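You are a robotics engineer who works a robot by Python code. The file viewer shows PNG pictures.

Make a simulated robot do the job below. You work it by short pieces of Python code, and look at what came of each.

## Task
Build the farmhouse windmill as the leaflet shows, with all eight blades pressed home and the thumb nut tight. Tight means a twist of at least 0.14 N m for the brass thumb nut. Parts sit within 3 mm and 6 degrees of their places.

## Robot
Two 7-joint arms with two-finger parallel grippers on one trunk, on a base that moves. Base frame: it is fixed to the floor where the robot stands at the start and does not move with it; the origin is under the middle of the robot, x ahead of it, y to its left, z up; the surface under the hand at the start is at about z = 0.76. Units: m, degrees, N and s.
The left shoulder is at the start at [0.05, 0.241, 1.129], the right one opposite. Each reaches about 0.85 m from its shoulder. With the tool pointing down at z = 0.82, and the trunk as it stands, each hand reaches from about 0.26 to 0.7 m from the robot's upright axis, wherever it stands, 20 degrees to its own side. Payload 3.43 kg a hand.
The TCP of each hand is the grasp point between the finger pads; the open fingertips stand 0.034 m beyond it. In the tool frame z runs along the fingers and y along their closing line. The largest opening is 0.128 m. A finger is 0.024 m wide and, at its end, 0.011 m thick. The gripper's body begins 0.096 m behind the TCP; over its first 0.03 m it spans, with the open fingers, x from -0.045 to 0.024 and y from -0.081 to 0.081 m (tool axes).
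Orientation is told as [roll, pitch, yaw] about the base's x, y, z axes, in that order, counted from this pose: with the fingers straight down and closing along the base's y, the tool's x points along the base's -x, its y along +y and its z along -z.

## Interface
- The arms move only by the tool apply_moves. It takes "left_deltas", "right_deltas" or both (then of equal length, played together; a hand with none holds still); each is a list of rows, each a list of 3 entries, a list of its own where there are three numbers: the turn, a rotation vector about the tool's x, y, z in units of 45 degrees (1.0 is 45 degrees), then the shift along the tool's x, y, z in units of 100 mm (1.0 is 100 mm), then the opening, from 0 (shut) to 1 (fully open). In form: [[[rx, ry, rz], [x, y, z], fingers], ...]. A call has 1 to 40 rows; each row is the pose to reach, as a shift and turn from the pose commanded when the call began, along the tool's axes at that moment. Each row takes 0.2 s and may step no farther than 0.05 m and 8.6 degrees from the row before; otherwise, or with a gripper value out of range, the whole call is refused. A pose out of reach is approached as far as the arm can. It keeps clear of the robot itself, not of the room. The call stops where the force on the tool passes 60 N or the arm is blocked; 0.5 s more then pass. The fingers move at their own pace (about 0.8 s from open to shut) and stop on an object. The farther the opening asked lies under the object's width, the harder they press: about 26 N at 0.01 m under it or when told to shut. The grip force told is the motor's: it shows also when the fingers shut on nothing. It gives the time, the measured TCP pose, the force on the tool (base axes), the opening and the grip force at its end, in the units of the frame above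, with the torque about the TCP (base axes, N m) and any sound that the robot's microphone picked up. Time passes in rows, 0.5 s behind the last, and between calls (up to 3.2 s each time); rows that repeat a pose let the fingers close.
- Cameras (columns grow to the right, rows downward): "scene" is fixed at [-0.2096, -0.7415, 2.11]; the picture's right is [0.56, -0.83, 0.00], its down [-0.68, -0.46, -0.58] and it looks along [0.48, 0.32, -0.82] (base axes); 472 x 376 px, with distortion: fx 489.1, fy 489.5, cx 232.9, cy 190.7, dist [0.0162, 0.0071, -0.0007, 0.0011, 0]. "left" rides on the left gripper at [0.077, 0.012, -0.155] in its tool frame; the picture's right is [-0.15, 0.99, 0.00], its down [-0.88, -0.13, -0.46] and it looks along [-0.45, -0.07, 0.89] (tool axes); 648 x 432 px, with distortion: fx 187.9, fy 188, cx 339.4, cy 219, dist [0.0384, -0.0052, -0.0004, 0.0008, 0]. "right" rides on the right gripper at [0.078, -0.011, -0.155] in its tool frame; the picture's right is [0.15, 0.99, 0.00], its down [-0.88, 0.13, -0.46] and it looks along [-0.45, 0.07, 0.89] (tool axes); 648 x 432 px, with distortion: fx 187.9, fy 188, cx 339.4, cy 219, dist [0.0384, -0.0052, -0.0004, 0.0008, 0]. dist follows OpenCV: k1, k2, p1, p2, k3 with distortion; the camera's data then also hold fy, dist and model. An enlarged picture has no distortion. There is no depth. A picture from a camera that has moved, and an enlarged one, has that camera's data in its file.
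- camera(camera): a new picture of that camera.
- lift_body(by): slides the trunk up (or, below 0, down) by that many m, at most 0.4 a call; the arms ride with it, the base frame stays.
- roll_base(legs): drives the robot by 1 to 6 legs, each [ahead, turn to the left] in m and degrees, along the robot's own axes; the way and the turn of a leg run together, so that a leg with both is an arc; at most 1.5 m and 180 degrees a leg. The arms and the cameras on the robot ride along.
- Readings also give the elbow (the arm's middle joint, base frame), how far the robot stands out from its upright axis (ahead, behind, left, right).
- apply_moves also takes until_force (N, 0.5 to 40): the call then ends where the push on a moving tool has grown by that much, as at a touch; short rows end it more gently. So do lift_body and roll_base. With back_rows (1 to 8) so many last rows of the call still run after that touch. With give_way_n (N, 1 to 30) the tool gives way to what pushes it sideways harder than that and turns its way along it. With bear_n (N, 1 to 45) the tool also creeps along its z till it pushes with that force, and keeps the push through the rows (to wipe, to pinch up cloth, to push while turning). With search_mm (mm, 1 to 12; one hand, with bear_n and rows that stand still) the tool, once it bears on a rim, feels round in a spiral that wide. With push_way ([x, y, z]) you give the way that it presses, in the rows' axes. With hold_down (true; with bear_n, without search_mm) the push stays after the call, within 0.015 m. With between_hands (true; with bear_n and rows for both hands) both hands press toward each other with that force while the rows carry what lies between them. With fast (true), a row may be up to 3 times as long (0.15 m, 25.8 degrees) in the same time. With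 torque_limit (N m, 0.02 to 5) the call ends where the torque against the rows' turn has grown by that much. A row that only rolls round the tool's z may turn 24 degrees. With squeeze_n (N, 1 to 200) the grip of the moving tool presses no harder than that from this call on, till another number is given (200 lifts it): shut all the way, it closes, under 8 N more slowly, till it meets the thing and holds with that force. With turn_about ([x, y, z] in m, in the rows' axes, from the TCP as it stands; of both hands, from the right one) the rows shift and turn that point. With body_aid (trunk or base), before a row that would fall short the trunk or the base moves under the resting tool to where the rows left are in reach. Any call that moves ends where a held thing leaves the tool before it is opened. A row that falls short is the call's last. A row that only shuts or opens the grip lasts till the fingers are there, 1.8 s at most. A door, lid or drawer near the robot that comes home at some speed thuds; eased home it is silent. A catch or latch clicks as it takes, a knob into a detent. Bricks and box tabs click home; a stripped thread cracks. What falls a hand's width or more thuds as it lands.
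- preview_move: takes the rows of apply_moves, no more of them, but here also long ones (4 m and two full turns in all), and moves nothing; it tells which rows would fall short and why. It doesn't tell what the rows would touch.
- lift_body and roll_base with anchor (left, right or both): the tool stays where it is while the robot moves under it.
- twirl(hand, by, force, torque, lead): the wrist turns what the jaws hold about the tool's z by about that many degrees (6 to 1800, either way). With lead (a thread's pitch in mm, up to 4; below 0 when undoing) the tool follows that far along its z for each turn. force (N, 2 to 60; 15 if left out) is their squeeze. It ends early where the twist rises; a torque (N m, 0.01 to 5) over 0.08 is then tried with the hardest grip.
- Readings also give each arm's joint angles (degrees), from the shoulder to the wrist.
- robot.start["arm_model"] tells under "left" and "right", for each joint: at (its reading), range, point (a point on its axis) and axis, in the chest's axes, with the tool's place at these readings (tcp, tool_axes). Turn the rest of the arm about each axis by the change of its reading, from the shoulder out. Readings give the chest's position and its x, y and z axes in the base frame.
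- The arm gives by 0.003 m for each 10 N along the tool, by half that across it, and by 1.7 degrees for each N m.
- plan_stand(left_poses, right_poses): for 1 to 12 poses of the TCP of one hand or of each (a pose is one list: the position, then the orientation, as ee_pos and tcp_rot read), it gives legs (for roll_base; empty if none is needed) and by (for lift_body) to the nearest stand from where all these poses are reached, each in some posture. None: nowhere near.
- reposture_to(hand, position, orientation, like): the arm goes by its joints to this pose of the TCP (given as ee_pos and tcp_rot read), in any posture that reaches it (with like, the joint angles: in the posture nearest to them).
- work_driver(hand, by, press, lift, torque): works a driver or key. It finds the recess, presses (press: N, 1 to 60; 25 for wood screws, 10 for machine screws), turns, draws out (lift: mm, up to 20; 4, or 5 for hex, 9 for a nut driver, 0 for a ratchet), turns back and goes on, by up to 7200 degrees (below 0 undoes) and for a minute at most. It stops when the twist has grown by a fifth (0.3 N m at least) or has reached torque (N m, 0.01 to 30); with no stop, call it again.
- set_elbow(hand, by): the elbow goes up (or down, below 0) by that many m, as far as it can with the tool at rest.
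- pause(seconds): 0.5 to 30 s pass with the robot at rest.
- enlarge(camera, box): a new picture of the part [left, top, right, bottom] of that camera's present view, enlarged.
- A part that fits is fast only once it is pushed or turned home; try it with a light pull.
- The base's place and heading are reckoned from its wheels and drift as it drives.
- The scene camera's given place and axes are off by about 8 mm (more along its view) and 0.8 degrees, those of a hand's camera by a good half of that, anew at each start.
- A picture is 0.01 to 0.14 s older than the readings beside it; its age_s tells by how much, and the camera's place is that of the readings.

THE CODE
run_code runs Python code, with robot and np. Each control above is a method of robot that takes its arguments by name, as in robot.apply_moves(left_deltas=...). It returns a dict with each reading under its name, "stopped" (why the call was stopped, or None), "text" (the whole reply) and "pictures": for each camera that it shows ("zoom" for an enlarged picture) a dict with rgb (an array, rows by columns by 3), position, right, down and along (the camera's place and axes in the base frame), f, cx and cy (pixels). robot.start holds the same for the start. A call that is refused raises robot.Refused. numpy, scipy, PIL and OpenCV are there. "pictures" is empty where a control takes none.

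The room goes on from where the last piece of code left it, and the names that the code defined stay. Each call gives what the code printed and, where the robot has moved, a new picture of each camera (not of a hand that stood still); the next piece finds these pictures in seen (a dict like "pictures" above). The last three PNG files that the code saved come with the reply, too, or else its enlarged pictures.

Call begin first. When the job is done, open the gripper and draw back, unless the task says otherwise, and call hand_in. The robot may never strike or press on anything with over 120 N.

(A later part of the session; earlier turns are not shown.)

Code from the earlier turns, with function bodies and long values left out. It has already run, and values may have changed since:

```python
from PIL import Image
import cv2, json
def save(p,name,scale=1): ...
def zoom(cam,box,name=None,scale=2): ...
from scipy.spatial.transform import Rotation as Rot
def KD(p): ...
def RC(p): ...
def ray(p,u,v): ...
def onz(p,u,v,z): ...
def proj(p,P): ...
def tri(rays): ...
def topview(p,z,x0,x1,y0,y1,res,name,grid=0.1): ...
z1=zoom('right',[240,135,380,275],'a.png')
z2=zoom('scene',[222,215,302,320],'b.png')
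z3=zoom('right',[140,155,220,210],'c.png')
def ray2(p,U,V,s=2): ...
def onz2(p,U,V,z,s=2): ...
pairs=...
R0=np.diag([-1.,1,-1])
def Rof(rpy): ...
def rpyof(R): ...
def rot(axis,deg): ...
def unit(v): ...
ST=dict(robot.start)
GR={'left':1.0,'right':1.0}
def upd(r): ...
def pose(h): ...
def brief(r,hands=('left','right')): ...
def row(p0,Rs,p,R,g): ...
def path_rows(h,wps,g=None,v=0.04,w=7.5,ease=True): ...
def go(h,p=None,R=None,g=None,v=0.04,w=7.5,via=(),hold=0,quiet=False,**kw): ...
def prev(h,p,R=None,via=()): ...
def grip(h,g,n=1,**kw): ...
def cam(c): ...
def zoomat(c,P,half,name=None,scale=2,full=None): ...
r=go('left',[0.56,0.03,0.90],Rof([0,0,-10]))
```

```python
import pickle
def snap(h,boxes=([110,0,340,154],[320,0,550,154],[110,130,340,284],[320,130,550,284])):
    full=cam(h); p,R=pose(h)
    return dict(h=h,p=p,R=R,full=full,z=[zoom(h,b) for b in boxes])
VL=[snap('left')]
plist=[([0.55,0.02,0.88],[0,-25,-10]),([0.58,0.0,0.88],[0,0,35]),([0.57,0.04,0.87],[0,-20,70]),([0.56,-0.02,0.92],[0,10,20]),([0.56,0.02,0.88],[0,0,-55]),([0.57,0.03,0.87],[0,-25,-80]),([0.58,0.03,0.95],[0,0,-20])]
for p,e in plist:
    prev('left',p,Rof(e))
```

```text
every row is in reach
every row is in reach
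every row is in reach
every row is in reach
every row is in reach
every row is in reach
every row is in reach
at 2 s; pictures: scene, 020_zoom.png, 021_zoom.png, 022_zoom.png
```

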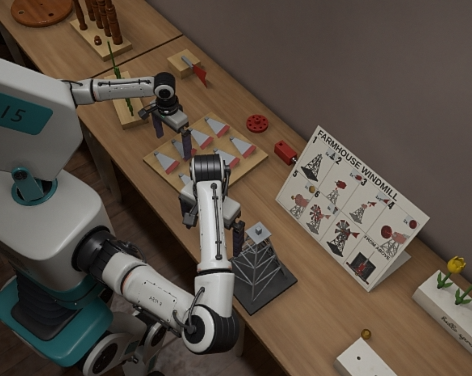

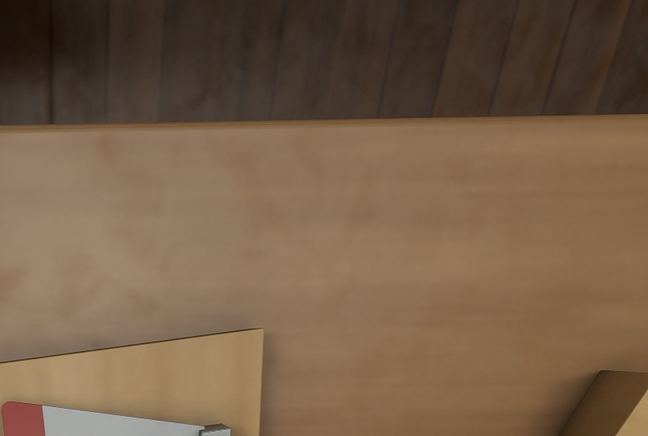

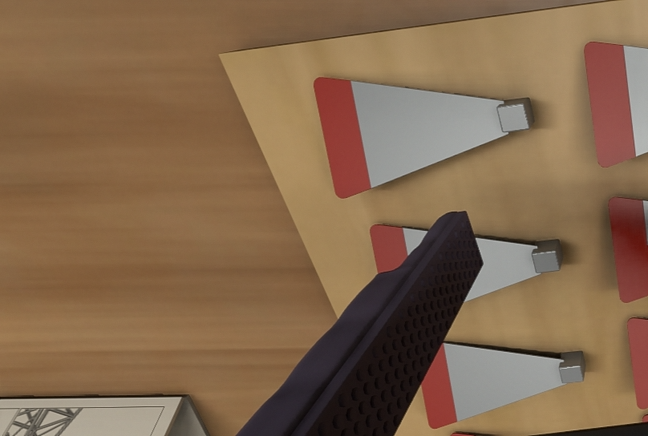

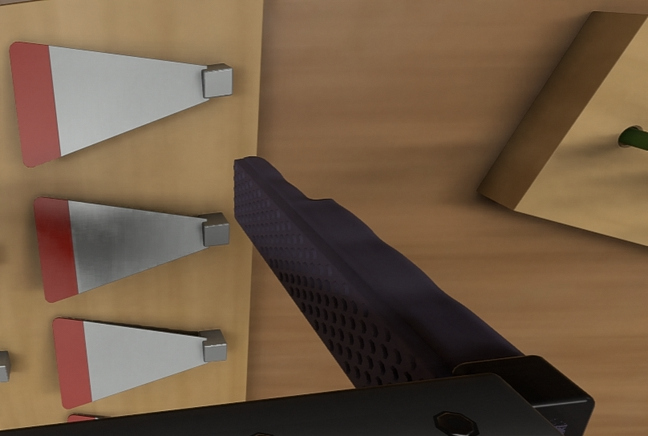

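```python
def snap(h,boxes=([220,110,460,270],[100,0,340,160],[320,0,560,160])):
    full=cam(h); p,R=pose(h)
    return dict(h=h,p=p,R=R,full=full,z=[zoom(h,b) for b in boxes])
for p,e in plist:
    go('left',p,Rof(e),hold=2)
    VL.append(snap('left'))
def montage(ims,name,cols=2):
    ims=[np.asarray(i['rgb'] if isinstance(i,dict) else i).astype(np.uint8) for i in ims]
    H=max(i.shape[0] for i in ims);W=max(i.shape[1] for i in ims)
    rows=(len(ims)+cols-1)//cols
    M=np.zeros((rows*H,cols*W,3),np.uint8)
    for k,i in enumerate(ims): M[(k//cols)*H:(k//cols)*H+i.shape[0],(k%cols)*W:(k%cols)*W+i.shape[1]]=i
    Image.fromarray(M).save(name)
montage([v['z'][0] for v in VL[1:5]],'a.png')
montage([v['z'][0] for v in VL[5:]],'b.png')
```

```text
t=3.0 stopped=None
 left p=[0.5506 0.0222 0.8786] rot=[-0.1, -25.0, -9.9] F=[-0.5, 0.3, -0.6] M=[-0.03, 0.03, 0.02] w=0.1280 g=0.1 q=[89.7, 18.5, -96.1, 92.4, 66.0, -73.6, 68.8]
  | left joints allow a turn about the tool's z of: [240.0, -150.0]
t=4.8 stopped=None
 left p=[ 0.5791 -0.0007  0.8819] rot=[-0.2, -0.1, 35.1] F=[0.3, -0.2, 0.4] M=[-0.01, -0.03, -0.01] w=0.1280 g=0.1 q=[87.1, -3.0, -85.9, 44.0, 84.8, -90.6, 82.0]
  | left joints allow a turn about the tool's z of: [250.0, -90.0]
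t=6.5 stopped=None
 left p=[0.5702 0.0395 0.8692] rot=[0.1, -19.7, 69.9] F=[-0.5, 0.0, -0.9] M=[-0.01, 0.02, 0.03] w=0.1280 g=0.1 q=[90.3, -3.9, -97.4, 52.0, 78.7, -96.0, 125.5]
  | left joints allow a turn about the tool's z of: [290.0, -50.0]
t=8.8 stopped=None
 left p=[ 0.5592 -0.0201  0.9193] rot=[0.1, 9.6, 20.0] F=[-0.4, -0.4, 0.0] M=[0.0, 0.03, 0.01] w=0.1280 g=0.1 q=[91.3, -10.7, -82.0, 28.0, 92.1, -99.9, 59.5]
  | left joints allow a turn about the tool's z of: [230.0, -110.0]
t=11.7 stopped=None
 left p=[0.5593 0.0207 0.8803] rot=[0.0, 0.1, -55.0] F=[0.3, -0.1, -0.6] M=[0.04, 0.03, -0.02] w=0.1280 g=0.0 q=[88.1, 4.4, -87.6, 56.8, 87.2, -90.9, -2.7]
  | left joints allow a turn about the tool's z of: [160.0, -170.0]
t=13.3 stopped=None
 left p=[0.572  0.0288 0.8712] rot=[0.0, -24.9, -79.9] F=[-0.2, 1.5, 0.1] M=[-0.01, -0.01, -0.02] w=0.1280 g=0.1 q=[78.5, 21.7, -77.6, 71.6, 90.6, -73.1, -33.3]
  | left joints allow a turn about the tool's z of: [130.0, -200.0]
t=15.7 stopped=None
 left p=[0.5783 0.0299 0.9497] rot=[-0.1, -0.1, -20.0] F=[0.1, 0.2, 0.3] M=[0.0, -0.01, 0.0] w=0.1280 g=0.1 q=[93.8, 2.2, -83.1, 48.6, 88.2, -97.7, 26.6]
  | left joints allow a turn about the tool's z of: [190.0, -140.0]
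at 16 s; pictures: scene, left, a.png, b.png
```

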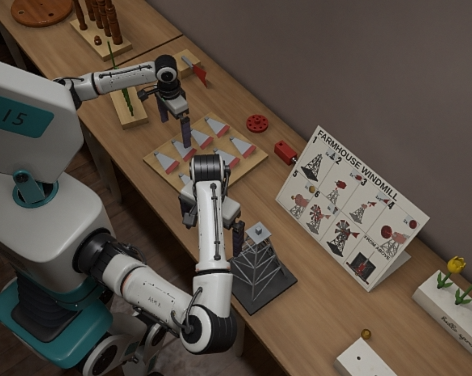

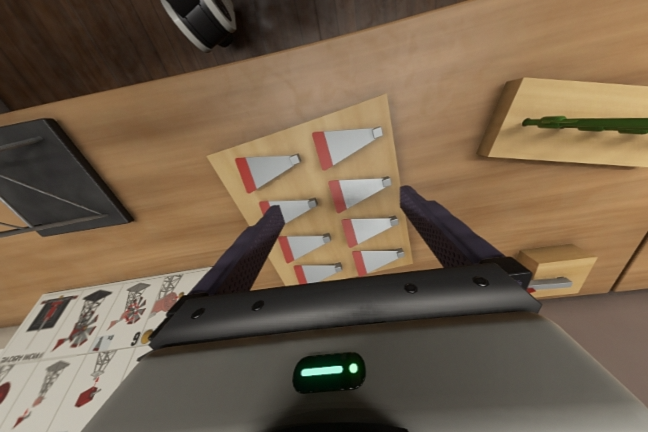

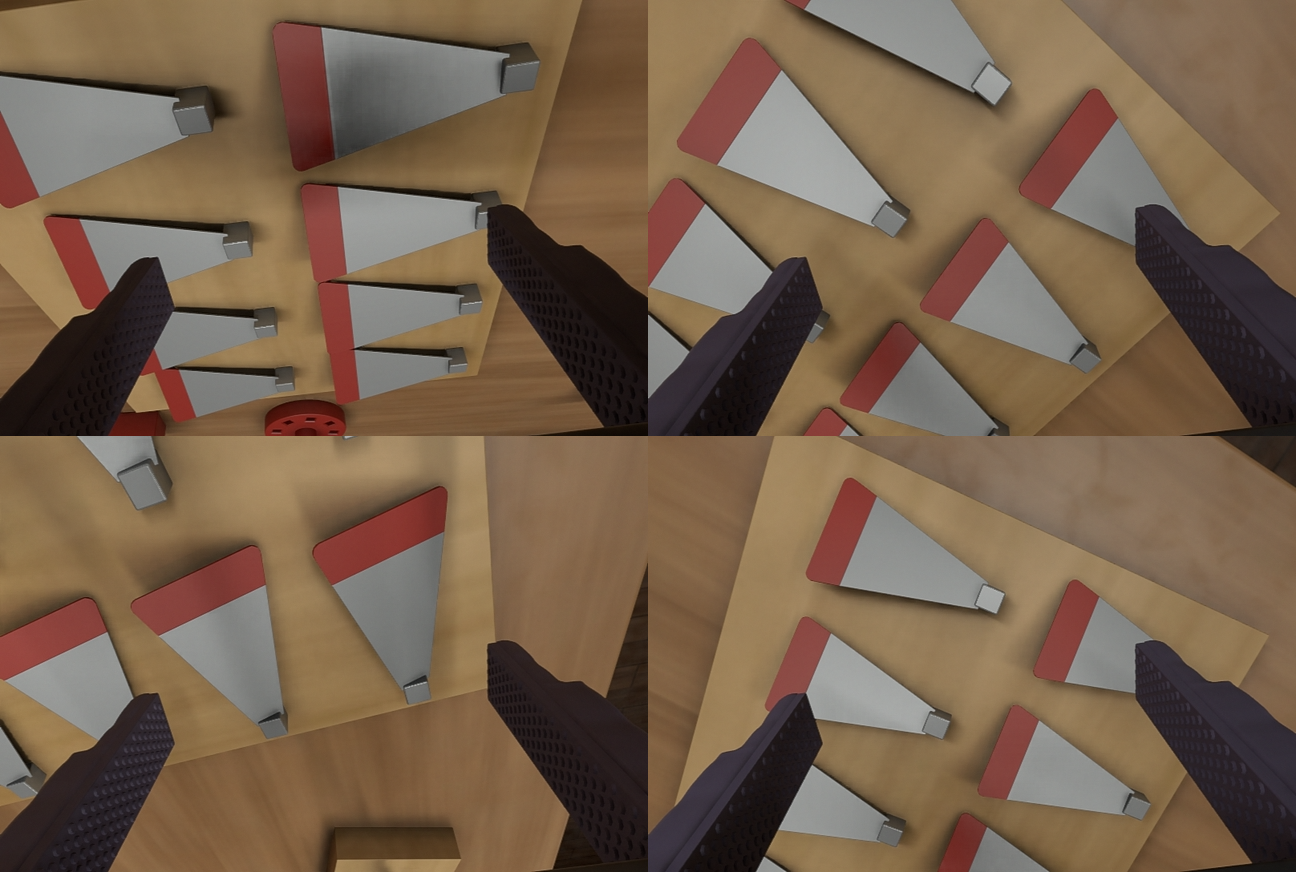

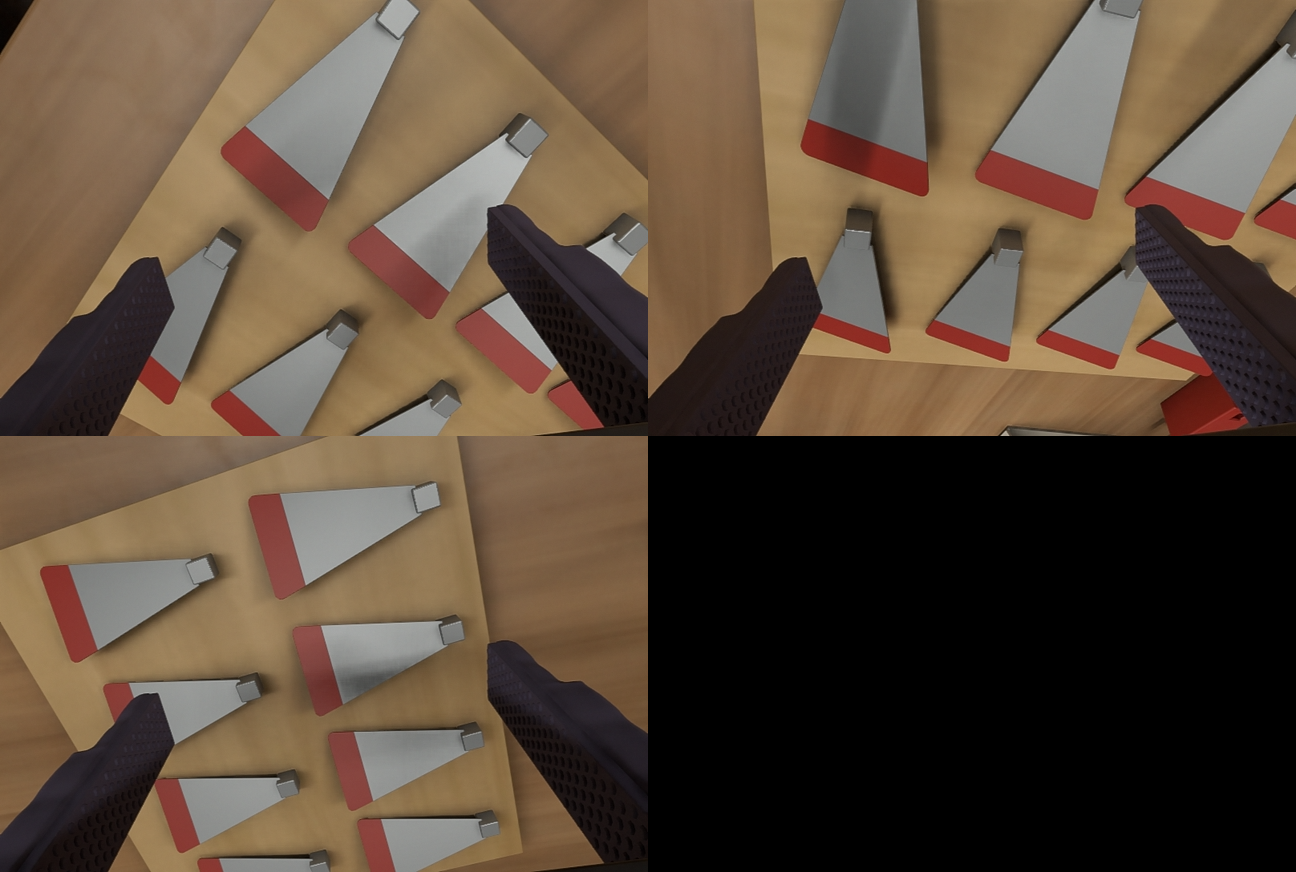

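```python
from scipy.optimize import least_squares
from scipy import ndimage as ndi
def redmap(rgb):
    a=np.asarray(rgb).astype(float); return (a[...,0]-a[...,1])/(a.sum(2)+30)
def redblobs(p,thr=0.17):
    rm=redmap(p['rgb']); m=rm>thr
    m=ndi.binary_opening(m,iterations=1)
    lab,n=ndi.label(m); out=[]
    H,W=m.shape; V=np.asarray(p['rgb']).astype(float).sum(2)
    a=np.asarray(p['rgb']).astype(float)
    dark=(V<190)&(rm<0.06)&(a[...,2]>=a[...,1]-3)
    dark=ndi.binary_opening(dark,iterations=2)
    for i in range(1,n+1):
        b=lab==i
        if b.sum()<300: continue
        ys,xs=np.nonzero(b)
        if xs.min()<2 or ys.min()<2 or xs.max()>W-3 or ys.max()>H-3: continue
        if (ndi.binary_dilation(b,iterations=4)&dark).sum()>3: continue
        out.append((xs,ys))
    return out
# nominal hand-eye from data
def he_nom(v):
    f=v['full']; return v['R'].T@(np.array(f['position'])-v['p']), v['R'].T@RC(f).T
for v in VL[:4]: print(he_nom(v))
pts=[]
for k,v in enumerate(VL):
    for z in v['z']:
        for xs,ys in redblobs(z):
            P=onz(z,xs.mean(),ys.mean(),0.79); pts.append((k,z,xs,ys,P))
            
for q in pts: print(q[0],len(q[2]),q[4])
```

```text
(array([ 0.0785,  0.0144, -0.1544]), array([[-0.1472, -0.8803, -0.451 ],
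       [ 0.9891, -0.1315, -0.0663],
       [-0.001 , -0.4558,  0.89  ]]))
(array([ 0.0779,  0.0114, -0.1549]), array([[-0.1448, -0.8799, -0.4526],
       [ 0.9895, -0.1301, -0.0638],
       [-0.0027, -0.4572,  0.8894]]))
(array([ 0.078 ,  0.0122, -0.1553]), array([[-0.1455, -0.8809, -0.4504],
       [ 0.9893, -0.1293, -0.0667],
       [ 0.0005, -0.4553,  0.8903]]))
(array([ 0.0764,  0.0127, -0.1557]), array([[-0.1464, -0.8798, -0.4523],
       [ 0.9892, -0.1289, -0.0693],
       [ 0.0027, -0.4576,  0.8892]]))
0 4377 [0.5308 0.0271 0.79  ]
0 4259 [ 0.5046 -0.1049  0.79  ]
0 1884 [ 0.6674 -0.138   0.79  ]
0 4398 [0.5309 0.0271 0.79  ]
0 3351 [0.6099 0.0109 0.79  ]
0 2602 [ 0.6868 -0.0048  0.79  ]
1 3096 [ 0.5809 -0.1211  0.79  ]
2 5725 [ 0.5828 -0.1209  0.79  ]
2 4797 [0.5316 0.0272 0.79  ]
2 3741 [0.6096 0.011  0.79  ]
2 3064 [ 0.6875 -0.005   0.79  ]
2 8436 [ 0.5045 -0.1048  0.79  ]
3 6094 [0.5319 0.0289 0.79  ]
3 5644 [0.6104 0.0128 0.79  ]
4 3715 [ 0.5053 -0.1056  0.79  ]
4 3252 [0.5318 0.0261 0.79  ]
4 2776 [0.6096 0.0102 0.79  ]
5 4469 [0.5324 0.0253 0.79  ]
5 3734 [0.6104 0.0095 0.79  ]
5 3235 [ 0.6877 -0.006   0.79  ]
5 1142 [ 0.5204 -0.1135  0.79  ]
5 1443 [ 0.7498 -0.019   0.79  ]
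6 4504 [0.5305 0.0236 0.79  ]
6 4034 [0.6087 0.0078 0.79  ]
6 3374 [ 0.6875 -0.0077  0.79  ]
6 1259 [ 0.5061 -0.1108  0.79  ]
6 1394 [ 0.5811 -0.1237  0.79  ]
6 1341 [ 0.6587 -0.1389  0.79  ]
7 3196 [0.5318 0.0253 0.79  ]
7 2751 [ 0.5049 -0.1069  0.79  ]
7 2419 [0.6102 0.0093 0.79  ]
7 1955 [ 0.6874 -0.0065  0.79  ]
7 1721 [ 0.6605 -0.1382  0.79  ]
at 16 s; pictures: none, as the robot has not moved
```

```python
cent=np.array([[0.5315,0.026],[0.610,0.010],[0.6873,-0.006],[0.505,-0.106],[0.582,-0.121],[0.660,-0.138]])
obs=[]
for k,z,xs,ys,P in pts:
    d=np.linalg.norm(cent-P[:2],axis=1); j=d.argmin()
    if d[j]>0.004: continue
    if (k,j) in [(1,4),(6,5),(6,4),(6,3)]: continue
    obs.append((k,z,xs,ys,j))
HEn={'left':(np.mean([he_nom(v)[0] for v in VL],0),Rot.from_matrix([he_nom(v)[1] for v in VL]).mean().as_matrix())}
print(HEn, np.std([he_nom(v)[0] for v in VL],0))
def corr(p,x):
    q=dict(p); Rc=RC(p).T
    Rc=Rot.from_matrix(Rc).as_matrix()
    q['position']=np.array(p['position'])+Rc@x[:3]
    Rn=Rc@Rot.from_rotvec(x[3:6]).as_matrix()
    q['right'],q['down'],q['along']=Rn.T
    return q
def fromtool(p,v):
    q=dict(p); t,Rm=HEn[v['h']]
    q['position']=v['p']+v['R']@t; q['right'],q['down'],q['along']=(v['R']@Rm).T
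    return q
def planecent(q,xs,ys,P0,nrm):
    d=np.stack([(xs-q['cx'])/q['f'],(ys-q['cy'])/q['f'],np.ones(len(xs))],1)@RC(q)
    s=((P0-q['position'])@nrm)/(d@nrm); X=q['position']+d*s[:,None]
    w=np.abs(s**2/(d@nrm)); return (X*w[:,None]).sum(0)/w.sum()
def res(x,mode,nrm):
    out=[]
    for k,z,xs,ys,j in obs:
        q=corr(z if mode=='cam' else fromtool(z,VL[k]),x[:6]); P=x[6+3*j:9+3*j]
        C=planecent(q,xs[::1],ys[::1],P,nrm)
        out+=list((proj(q,C)-proj(q,P))[0])
    return np.array(out+list(x[:3]/0.004*0.5)+list(x[3:6]/0.008*0.5))
x0=np.r_[np.zeros(6),np.c_[cent,np.full(6,0.79)].ravel()]
for mode in ('cam','tool'):
  for nrm in (unit([0.25,-0.05,1]),unit([-0.25,0.05,1])):
    s=least_squares(res,x0,args=(mode,nrm),x_scale=0.001,loss='soft_l1')
    print(mode,nrm,np.sqrt(np.mean(s.fun**2)),s.x[:3]*1000,np.degrees(s.x[3:6])); print(s.x[6:].reshape(-1,3)[:,2])
    if mode=='cam': print(np.round(s.fun,1))
```

```text
{'left': (array([ 0.0775,  0.0123, -0.1552]), array([[-0.1466, -0.8804, -0.451 ],
       [ 0.9892, -0.1306, -0.0666],
       [-0.0003, -0.4559,  0.89  ]]))} [0.0007 0.001  0.0004]
cam [ 0.2423 -0.0485  0.969 ] 0.7269507009972127 [-1.7622 -2.5044 -4.2894] [-0.6005  0.2142  0.5011]
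[0.7934 0.7938 0.7939 0.7923 0.7879 0.7957]
[ 0.3 -2.8  0.4 -0.6  0.5 -2.4  0.8 -0.3  0.4 -0.9 -0.   0.   0.1  0.   0.3 -0.2  0.2 -0.6  0.4 -0.3 -0.7  0.3 -0.3  0.1 -0.2  1.  -0.5  0.5 -0.
 -0.1  0.4  0.8  0.5  0.3  0.2  0.2 -0.5  0.1 -0.6 -0.1  1.9  0.5 -0.9  0.7 -0.9  0.9 -0.6  0.5 -1.1 -0.3  0.  -0.  -0.2 -0.3 -0.5 -0.7  0.2  0.5]
cam [-0.2423  0.0485  0.969 ] 0.6825201041949974 [-1.6911 -1.7056 -4.718 ] [-0.2625  0.1825  0.5427]
[0.7912 0.7913 0.7909 0.7892 0.8189 0.7643]
[ 0.3 -2.5  0.3 -0.4  0.4 -2.1  0.7 -0.3  0.3 -1.1 -0.  -0.   0.   0.1  0.1 -0.2 -0.  -0.5  0.3 -0.4 -0.4  0.2 -0.1  0.1 -0.   1.2 -0.7  0.7 -0.3
  0.1  1.   0.7  1.1  0.2  0.7  0.1 -0.9  0.2 -1.3 -0.   0.8  0.6 -0.7  0.6 -0.6  0.7 -0.4  0.5 -0.9 -0.3 -0.  -0.  -0.2 -0.2 -0.6 -0.3  0.2  0.6]
tool [ 0.2423 -0.0485  0.969 ] 0.8350050740359052 [-3.1822  1.2167  2.0427] [ 0.0045  0.78   -0.5851]
[0.798  0.7979 0.7966 0.8029 0.6582 0.9366]
tool [-0.2423  0.0485  0.969 ] 0.7472339690094165 [-2.9856  1.5335  1.7838] [ 0.2634  0.6975 -0.4653]
[0.7957 0.7953 0.7937 0.7998 0.734  0.9783]
at 16 s; pictures: none, as the robot has not moved
```

```python
r=robot.camera(camera='left'); print(r['text']); print(r['pictures']['left']['position'])
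for i in range(3):
    r=upd(robot.pause(seconds=0.5)); c=cam('left'); p,R=pose('left')
    print(r['time'],p,r['left_tcp_rot'],c['position'],R.T@(c['position']-p),r['chest position'],r['robot x, y, heading'])
for i in range(3):
    go('left',pose('left')[0]+[0,0.003,0],quiet=True); p,R=pose('left'); print('after move',p,ST['left_tcp_rot'])
    c=cam('left'); print('   ',R.T@(c['position']-p))
    r=upd(robot.pause(seconds=1)); c=cam('left'); p,R=pose('left')
    print(r['time'],p,r['left_tcp_rot'],c['position'],R.T@(c['position']-p),r['chest position'])
Image.new('RGB',(8,8)).save('a.png')
```

```text
taken
[0.5095 0.0683 1.1044]
16.2 [0.5784 0.0297 0.9498] [-0.1, -0.2, -20.0] [0.5096 0.0682 1.1045] [ 0.0773  0.0124 -0.155 ] [0.0006, -0.0003, 1.1227] [-0.0061, 0.0011, -0.1]
16.7 [0.5784 0.0297 0.9498] [-0.1, -0.2, -20.0] [0.5096 0.0683 1.1044] [ 0.0773  0.0125 -0.1549] [0.0006, -0.0003, 1.1227] [-0.0061, 0.0011, -0.1]
17.2 [0.5784 0.0297 0.9497] [-0.1, -0.2, -20.0] [0.5096 0.0683 1.1044] [ 0.0773  0.0125 -0.155 ] [0.0006, -0.0003, 1.1227] [-0.0061, 0.0011, -0.1]
after move [0.5798 0.0333 0.9495] [-0.1, -0.2, -20.0]
    [ 0.0793  0.0118 -0.1553]
18.7 [0.5799 0.0334 0.9495] [-0.1, -0.2, -20.0] [0.509  0.072  1.1045] [ 0.0793  0.0118 -0.1553] [0.0006, -0.0003, 1.1227]
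after move [0.5798 0.0368 0.9502] [-0.1, -0.2, -20.0]
    [ 0.0781  0.0119 -0.1549]
20.2 [0.5798 0.0365 0.9501] [-0.1, -0.2, -20.0] [0.5101 0.0748 1.1048] [ 0.0781  0.0119 -0.155 ] [0.0006, -0.0003, 1.1227]
after move [0.5792 0.0397 0.9499] [0.0, -0.2, -20.0]
    [ 0.0775  0.013  -0.1558]
21.9 [0.5799 0.0395 0.9493] [-0.1, -0.1, -20.0] [0.511  0.0792 1.1049] [ 0.0781  0.0135 -0.1558] [-0.0001, 0.0003, 1.1154]
at 22 s; pictures: scene, left, a.png
```

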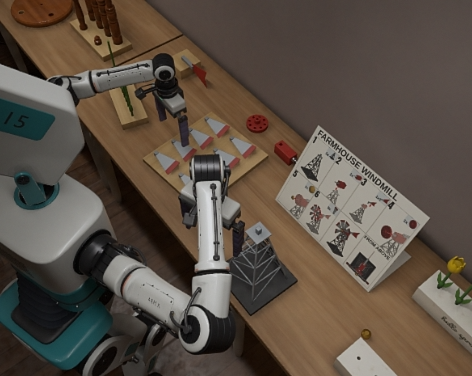

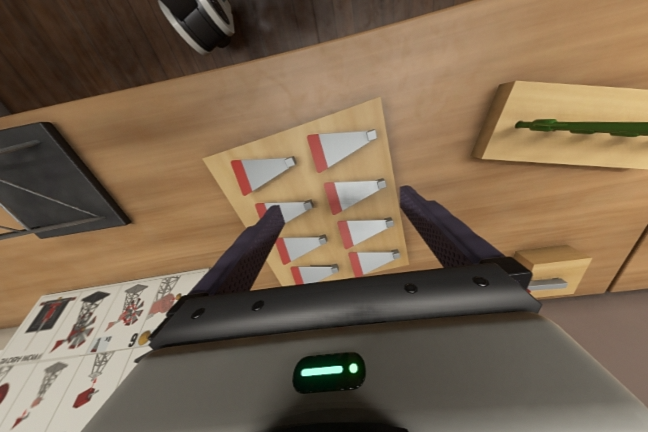

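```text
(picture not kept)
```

```python
go('left',[0.47,0.06,0.90],Rof([0,0,-17]))
FL=[]
for g in (1.0,0.6,0.2,0.0):
    grip('left',g,3); r=upd(robot.pause(seconds=0.5))
    FL.append((ST['left_gripper_width'],zoom('left',[260,160,420,267]),pose('left')))
montage([f[1] for f in FL],'a.png')
zoom('left',[310,180,370,240],'b.png')
```

```text
t=23.1 stopped=None
 left p=[0.4693 0.0607 0.9002] rot=[-0.2, -0.2, -17.3] F=[-1.0, 0.0, -0.5] M=[-0.02, -0.01, 0.02] w=0.1280 g=0.1 q=[90.9, 21.4, -87.2, 90.9, 90.7, -92.9, 52.3]
  | left joints allow a turn about the tool's z of: [220.0, -120.0]
t=23.8 stopped=None
 left p=[0.4697 0.0606 0.9   ] rot=[0.0, 0.0, -17.3] F=[0.0, -0.4, 1.2] M=[-0.02, -0.01, -0.02] w=0.1280 g=0.1 q=[90.8, 21.2, -87.1, 90.5, 90.9, -93.0, 52.1]
  | left joints allow a turn about the tool's z of: [220.0, -120.0]
t=25.9 stopped=None
 left p=[0.4697 0.0605 0.9001] rot=[0.0, 0.0, -17.3] F=[0.7, 0.6, 0.3] M=[0.01, -0.01, 0.01] w=0.0766 g=0.1 q=[90.8, 21.2, -87.1, 90.5, 90.9, -93.0, 52.1]
  | left joints allow a turn about the tool's z of: [220.0, -120.0]
t=27.8 stopped=None
 left p=[0.4697 0.0605 0.9001] rot=[0.0, 0.0, -17.3] F=[-0.5, 0.2, 0.6] M=[0.03, 0.0, -0.01] w=0.0257 g=0.0 q=[90.8, 21.2, -87.1, 90.5, 90.9, -93.0, 52.1]
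  | left joints allow a turn about the tool's z of: [220.0, -120.0]
t=29.5 stopped=None
 left p=[0.4697 0.0605 0.9001] rot=[0.0, 0.0, -17.3] F=[-0.3, 0.7, 0.2] M=[0.02, -0.02, -0.05] w=0.0000 g=20.2 q=[90.8, 21.2, -87.1, 90.5, 90.9, -93.0, 52.1]
  | left joints allow a turn about the tool's z of: [220.0, -120.0]
at 30 s; pictures: scene, left, a.png, b.png
```

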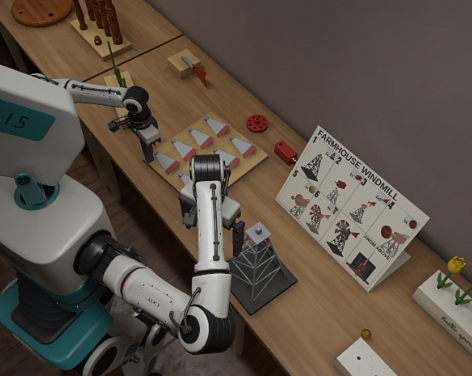

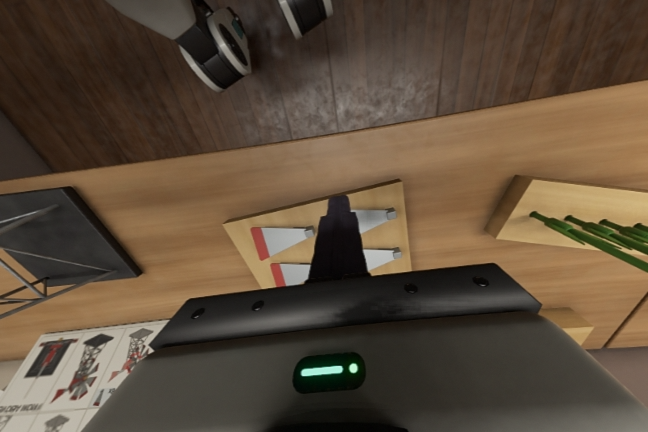

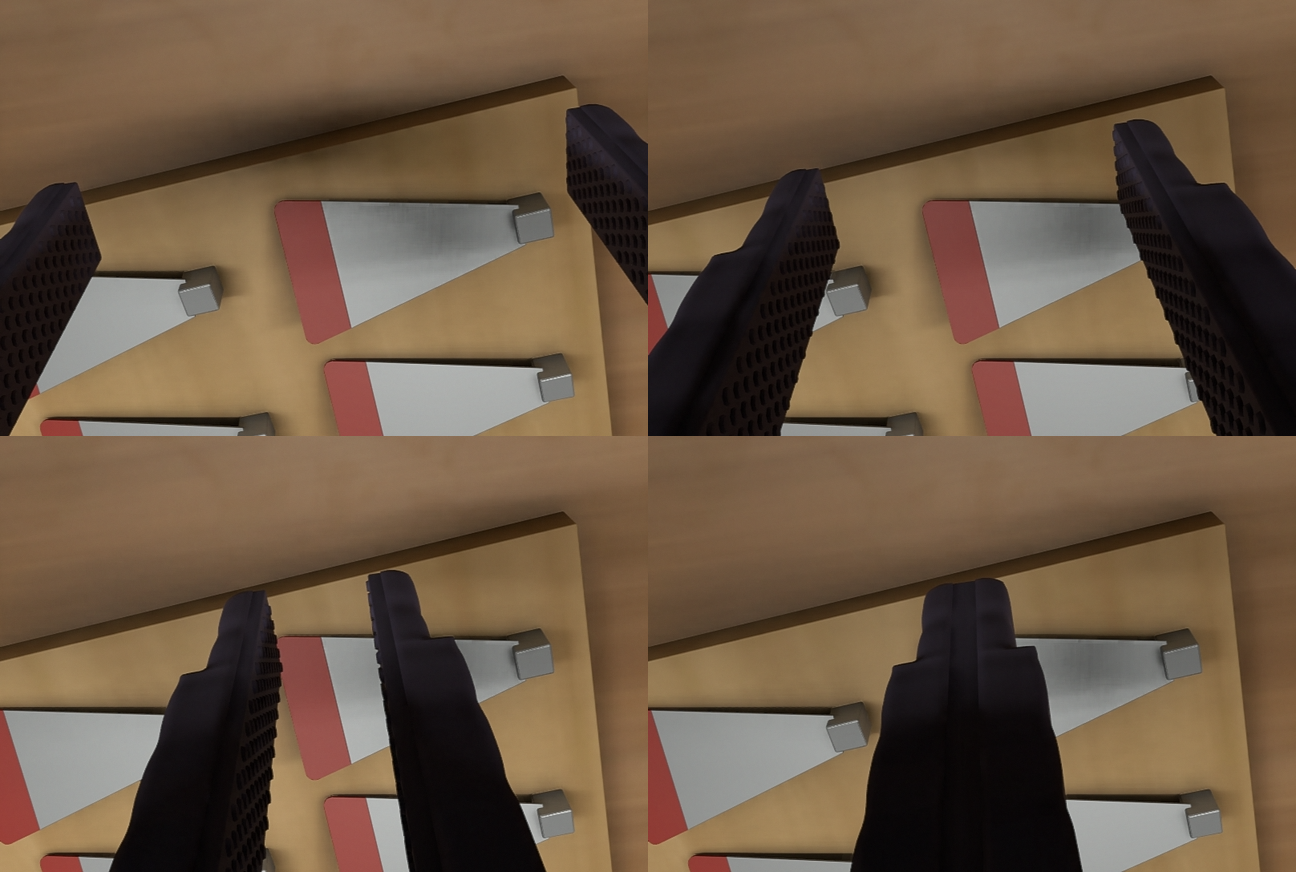

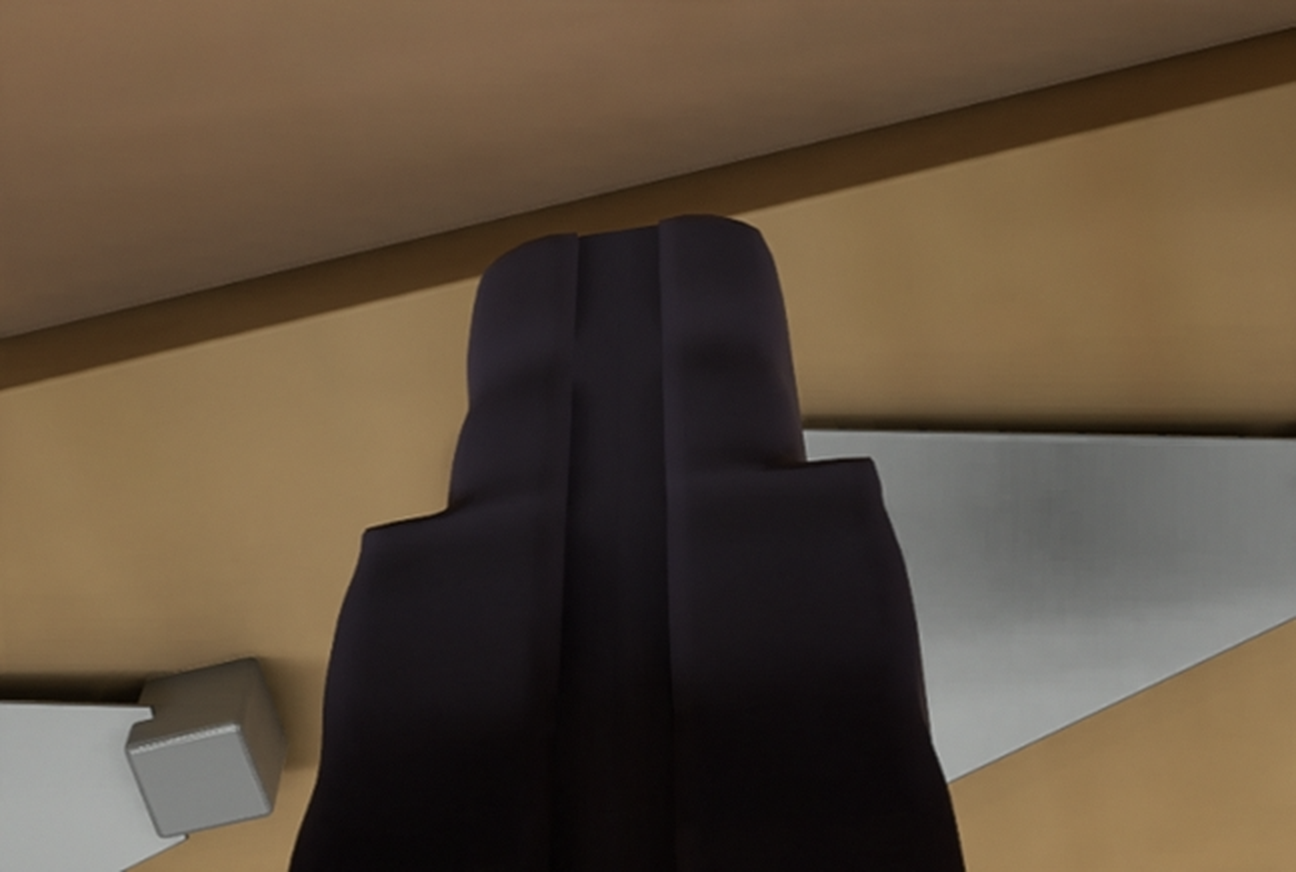

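```python
def axesnom(h):
    s=1 if h=='left' else -1
    return HEn['left'] if h=='left' else None
HEn['left']=(np.array([0.0777,0.0121,-0.1551]),HEn['left'][1])
def toolpose_avg(v):
    # tool pose averaged from the TCP reading and the camera's place
    t,Rm=HEn[v['h']]; f=v['full']
    Rc=Rot.from_matrix(RC(f).T).as_matrix()
    R=Rot.from_matrix([v['R'],Rc@Rm.T]).mean().as_matrix()
    p=0.5*(v['p']+np.array(f['position'])-R@t)
    return p,R
def camT(z,h,x,p=np.zeros(3),R=np.eye(3)):
    t,Rm=HEn[h]; q=dict(z)
    q['position']=p+R@(t+x[:3]); q['right'],q['down'],q['along']=(R@Rot.from_rotvec(x[3:6]).as_matrix()@Rm).T
    return q
fing=[(1,-1,(68,254)),(1,1,(579,184)),(2,-1,(181,239)),(2,1,(454,202)),(3,-1,(245,230)),(3,1,(387,211))]
tips=[(-1,1,(76,183)),(-1,-1,(101,257)),(1,1,(567,110)),(1,-1,(567,189))]
TP=[toolpose_avg(v) for v in VL]
def res2(x,nrm,usef=True):
    out=[]; he=x[:6]; P=x[6:18].reshape(4,3); fs=x[18:22]; dv=x[22:].reshape(-1,6)
    for k,z,xs,ys,j in obs:
        if j>3: continue
        p,R=TP[k]; q=camT(z,'left',he,p+dv[k,:3],Rot.from_rotvec(dv[k,3:]).as_matrix()@R)
        C=planecent(q,xs,ys,P[j],nrm)
        out+=list((proj(q,C)-proj(q,P[j]))[0]/0.25)
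    if usef:
      for i,s,uv in fing:
        q=camT(FL[i][1],'left',he); out+=list((proj(q,[fs[0],s*(FL[i][0]/2+fs[1]),fs[2]])[0]-uv)/0.8)
      for s,sx,uv in tips:
        q=camT(FL[0][1],'left',he); out+=list((proj(q,[sx*fs[3],s*0.064,0.034])[0]-uv)/1.5)
    out+=[(fs[0]-0.012)/0.002]
    return np.r_[out,he[:3]/0.004,he[3:]/0.008,(dv[:,:3]/0.0004).ravel(),(dv[:,3:]/0.001).ravel()]
x0=np.r_[np.zeros(6),np.c_[cent[:4],np.full(4,0.79)].ravel(),[0.012,0.017,0.01,0.011],np.zeros(6*len(VL))]
for nrm in (unit([0.25,-0.05,1]),unit([-0.25,0.05,1])):
  for usef in (True,False):
    s=least_squares(res2,x0,args=(nrm,usef),x_scale=0.001,loss='soft_l1')
    cov=np.linalg.pinv(s.jac.T@s.jac)
    print(usef,'cost',s.cost,s.x[:3]*1000,np.degrees(s.x[3:6]),'sd',np.sqrt(np.diag(cov))[:3]*1000,np.degrees(np.sqrt(np.diag(cov))[3:6]),s.x[18:22]); print(s.x[6:18].reshape(-1,3)[:,2])
    if usef: print(np.round(s.fun[:68],1))
```

```text
True cost 43.498051569033606 [ 2.8083 -1.7425  2.2715] [-0.2972 -0.5044  0.0788] sd [0.8557 0.4503 0.6908] [0.1178 0.2198 0.1335] [ 0.0119  0.0151 -0.0111  0.0111]
[0.7919 0.7921 0.792  0.7922]
[-0.7 -4.9  1.2  0.5 -0.3 -3.3  0.2  4.6 -0.4  0.9 -0.4  1.2 -0.5  0.2  0.5 -0.5  0.3 -0.4 -0.9  0.6  0.7 -0.5 -0.4  0.2 -0.1  0.   0.3 -0.7 -0.1
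 -0.1  0.3  0.2 -0.2 -0.4  0.3  0.2 -3.2 -0.3  3.6  0.2  0.2 -0.1 -0.8 -0.   0.9  1.7 -0.6 -1.3 -2.8  1.1 -0.6  0.5  3.8 -0.5 -2.  -0.3 -0.4  0.3
  3.3 -0.8  0.8 -1.5 -0.1 -2.1 -0.2  0.3 -0.1  0.7]
code14:39: RuntimeWarning: invalid value encountered in sqrt
  print(usef,'cost',s.cost,s.x[:3]*1000,np.degrees(s.x[3:6]),'sd',np.sqrt(np.diag(cov))[:3]*1000,np.degrees(np.sqrt(np.diag(cov))[3:6]),s.x[18:22]); print(s.x[6:18].reshape(-1,3)[:,2])
False cost 25.020853272316913 [ 0.7487 -1.3205 -0.884 ] [-0.1266 -0.2136 -0.4221] sd [1.4823 0.8099 1.3574] [0.1565 0.2346 0.302 ] [ 0.012   0.0805 -0.0654 -0.0287]
[0.7957 0.7957 0.7952 0.797 ]
True cost 38.16136778403665 [ 2.0772 -1.8383  1.8876] [-0.3367 -0.2496  0.089 ] sd [0.8027 0.4441 0.6778] [0.1139 0.1941 0.1299] [ 0.0118  0.0151 -0.0111  0.0111]
[0.7907 0.7907 0.7901 0.7907]
[-0.6 -4.   1.1  0.6 -0.2 -2.7  0.1  4.9 -0.4  0.6 -0.3  1.4 -0.5  0.1  0.5 -0.4  0.3 -0.5 -1.   0.5  1.  -0.4 -0.3  0.2 -0.  -0.   0.1 -0.5 -0.1
 -0.1  0.3  0.1 -0.2 -0.3  0.2  0.3 -4.  -0.3  1.7  0.2  0.1 -0.1 -0.7 -0.2  0.9  2.  -0.4 -0.7 -2.8  1.2 -0.6  0.4  3.9 -0.4 -2.  -0.4 -0.3  0.4
  3.3 -0.8  0.8 -1.3 -0.1 -1.7 -0.3  0.4 -0.1  0.9]
False cost 20.916428439447724 [ 0.9623 -1.2247 -1.258 ] [-0.1627 -0.0288 -0.3142] sd [1.4296 0.7805 1.2827] [0.153  0.2229 0.2703] [ 0.012  -0.0242  0.0007 -0.0029]
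[0.7932 0.793  0.7921 0.794 ]
at 30 s; pictures: none, as the robot has not moved
```

```python
HE={'left':s.x[:6].copy()*0+np.r_[np.array([2.1,-1.8,1.9])/1000,np.radians([-0.34,-0.25,0.09])]}
grip('left',1.0,2)
for b in ([260,160,420,267],[220,110,460,270],[320,130,550,284],[300,195,360,255],[310,200,355,250],[200,150,360,260]):
    z=zoom('left',b)
    print(b,z['f'],z['cx'],z['cy'],[np.round(onz(z,xs.mean(),ys.mean(),0.79)[:2]*1000,2) for xs,ys in redblobs(z)])
Image.new('RGB',(8,8)).save('a.png')
```

```text
t=31.9 stopped=None
 left p=[0.4697 0.0605 0.9   ] rot=[0.0, 0.0, -17.3] F=[-0.7, 0.3, -0.1] M=[0.0, 0.01, 0.02] w=0.1281 g=0.1 q=[90.8, 21.2, -87.1, 90.5, 90.9, -93.0, 52.1]
  | left joints allow a turn about the tool's z of: [220.0, -120.0]
[260, 160, 420, 267] 766.1 321.8 240.3 [array([531.34,  26.7 ])]
[220, 110, 460, 270] 515.3 322.8 295.9 [array([531.22,  26.64])]
[320, 130, 550, 284] 536.2 62.8 251.5 [array([531.15,  26.66])]
[300, 195, 360, 255] 1369.2 392.2 174.3 [array([531.56,  26.76])]
[310, 200, 355, 250] 1641.8 384.4 165.9 [array([531.6,  26.7])]
[200, 150, 360, 260] 749.3 556.0 273.2 [array([531.39,  26.68])]
at 32 s; pictures: scene, left, a.png
```

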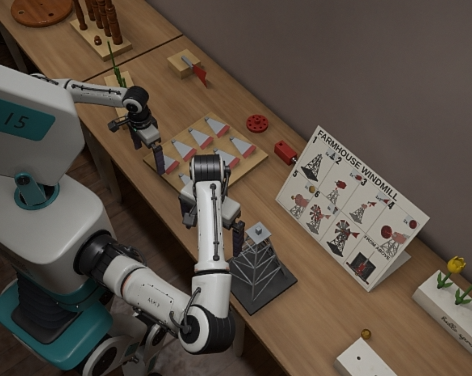

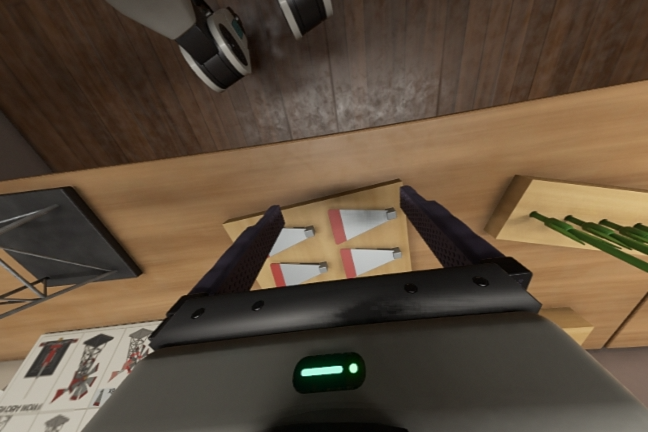

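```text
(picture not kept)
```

```python
def gray(p): return cv2.cvtColor(np.asarray(p['rgb']).astype(np.uint8),cv2.COLOR_RGB2GRAY).astype(np.float32)
def align(za,zb):
    # resample za (low zoom) into zb's frame by the given intrinsics, then find the residual affine
    s=za['f']/zb['f']; M=np.array([[s,0,za['cx']-s*zb['cx']],[0,s,za['cy']-s*zb['cy']]],np.float32)
    A=gray(za);B=cv2.GaussianBlur(gray(zb),(0,0),0.5/s)
    M0=M.copy()
    cc,M=cv2.findTransformECC(B,A,M,cv2.MOTION_AFFINE,(3,200,1e-7),None,1)
    c=np.array([324,218,1]); print('s',round(s,3),'cc',round(cc,4),'shift in low px',(M-M0)@c,'in units/(1-s)',(M-M0)@c/(1-s),'scale',M[0,0]/s,M[1,1]/s)
zb=zoom('left',[330,200,402,248])
for b in ([260,160,420,267],[220,110,460,270],[320,130,550,284],[200,60,560,300],[320,190,420,256]):
    align(zoom('left',b),zb)
zb=zoom('scene',[290,150,350,198])
for b in ([270,130,400,234],[200,100,400,260]):
    align(zoom('scene',b),zb)
Image.new('RGB',(8,8)).save('a.png')
```

```text
s 0.451 cc 0.9949 shift in low px [-0.0581 -0.409 ] in units/(1-s) [-0.1057 -0.7447] scale 1.002542 0.99879515
s 0.303 cc 0.9914 shift in low px [-0.1531 -0.5258] in units/(1-s) [-0.2197 -0.7546] scale 1.0035099 0.99973893
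s 0.315 cc 0.9929 shift in low px [-0.1931 -0.4374] in units/(1-s) [-0.2821 -0.639 ] scale 1.0031326 1.0008403
s 0.205 cc 0.9843 shift in low px [-0.2789 -0.5802] in units/(1-s) [-0.3509 -0.73  ] scale 1.0044396 1.0032681
s 0.721 cc 0.9977 shift in low px [ 0.1247 -0.2644] in units/(1-s) [ 0.4467 -0.947 ] scale 1.0015922 0.9983162
s 0.462 cc 0.9927 shift in low px [-0.1197 -0.2714] in units/(1-s) [-0.2226 -0.5048] scale 1.0005898 0.9999476
s 0.3 cc 0.9908 shift in low px [-0.2187 -0.3501] in units/(1-s) [-0.3125 -0.5003] scale 1.0006721 0.99996513
at 32 s; pictures: a.png
```

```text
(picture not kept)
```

```python
def zoom(cam_,box,name=None,scale=2):
    r=robot.enlarge(camera=cam_,box=[int(round(b)) for b in box])
    p=dict(r['pictures']['zoom']); p['cx']-=0.4; p['cy']-=0.6
    if name: save(p,name,scale)
    return p
for v in VL:
    for z in v['z']: z['cx']-=0.4; z['cy']-=0.6
for f in FL: f[1]['cx']-=0.4; f[1]['cy']-=0.6
s=least_squares(res2,x0,args=(unit([-0.25,0.05,1]),True),x_scale=0.001,loss='soft_l1'); print(s.cost,s.x[:3]*1000,np.degrees(s.x[3:6])); HE['left']=s.x[:6].copy()
prev('left',[0.49,0.10,0.845],Rof([0,-55,-12]))
go('left',[0.49,0.10,0.845],Rof([0,-55,-12]),hold=2)
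def view(h):
    # a picture with the hand's pose averaged and the mount corrected
    upd(robot.pause(seconds=0.5)); p,R=pose(h); v=dict(h=h,p=p,R=R,full=cam(h)); v['pa'],v['Ra']=toolpose_avg(v)
    v['cam']=camT(v['full'],h,HE[h],v['pa'],v['Ra']); return v
def zat(v,P,half,name=None,scale=2):
    u,w=proj(v['cam'],P)[0]; hw=half*1.5
    z=zoom(v['h'],[max(0,u-hw),max(0,w-half),min(648,u+hw),min(432,w+half)],name,scale)
    q=camT(z,v['h'],HE[v['h']],v['pa'],v['Ra']); q['h']=v['h']; q['tp']=v['pa']; q['tR']=v['Ra']; return q
v=view('left'); zs1=zat(v,[0.54,0.07,0.79],36,'a.png')
```

```text
37.88615382928179 [ 2.0276 -1.8173  1.8718] [-0.3089 -0.184   0.1013]
every row is in reach
t=34.0 stopped=None
 left p=[0.4897 0.1006 0.8455] rot=[0.0, -54.8, -11.8] F=[0.5, -0.4, -0.6] M=[0.01, 0.01, 0.01] w=0.1281 g=0.1 q=[73.6, 41.7, -102.8, 128.1, 9.3, -74.6, 92.0]
  | left joints allow a turn about the tool's z of: [310.0, -160.0]
at 35 s; pictures: scene, left, a.png
```

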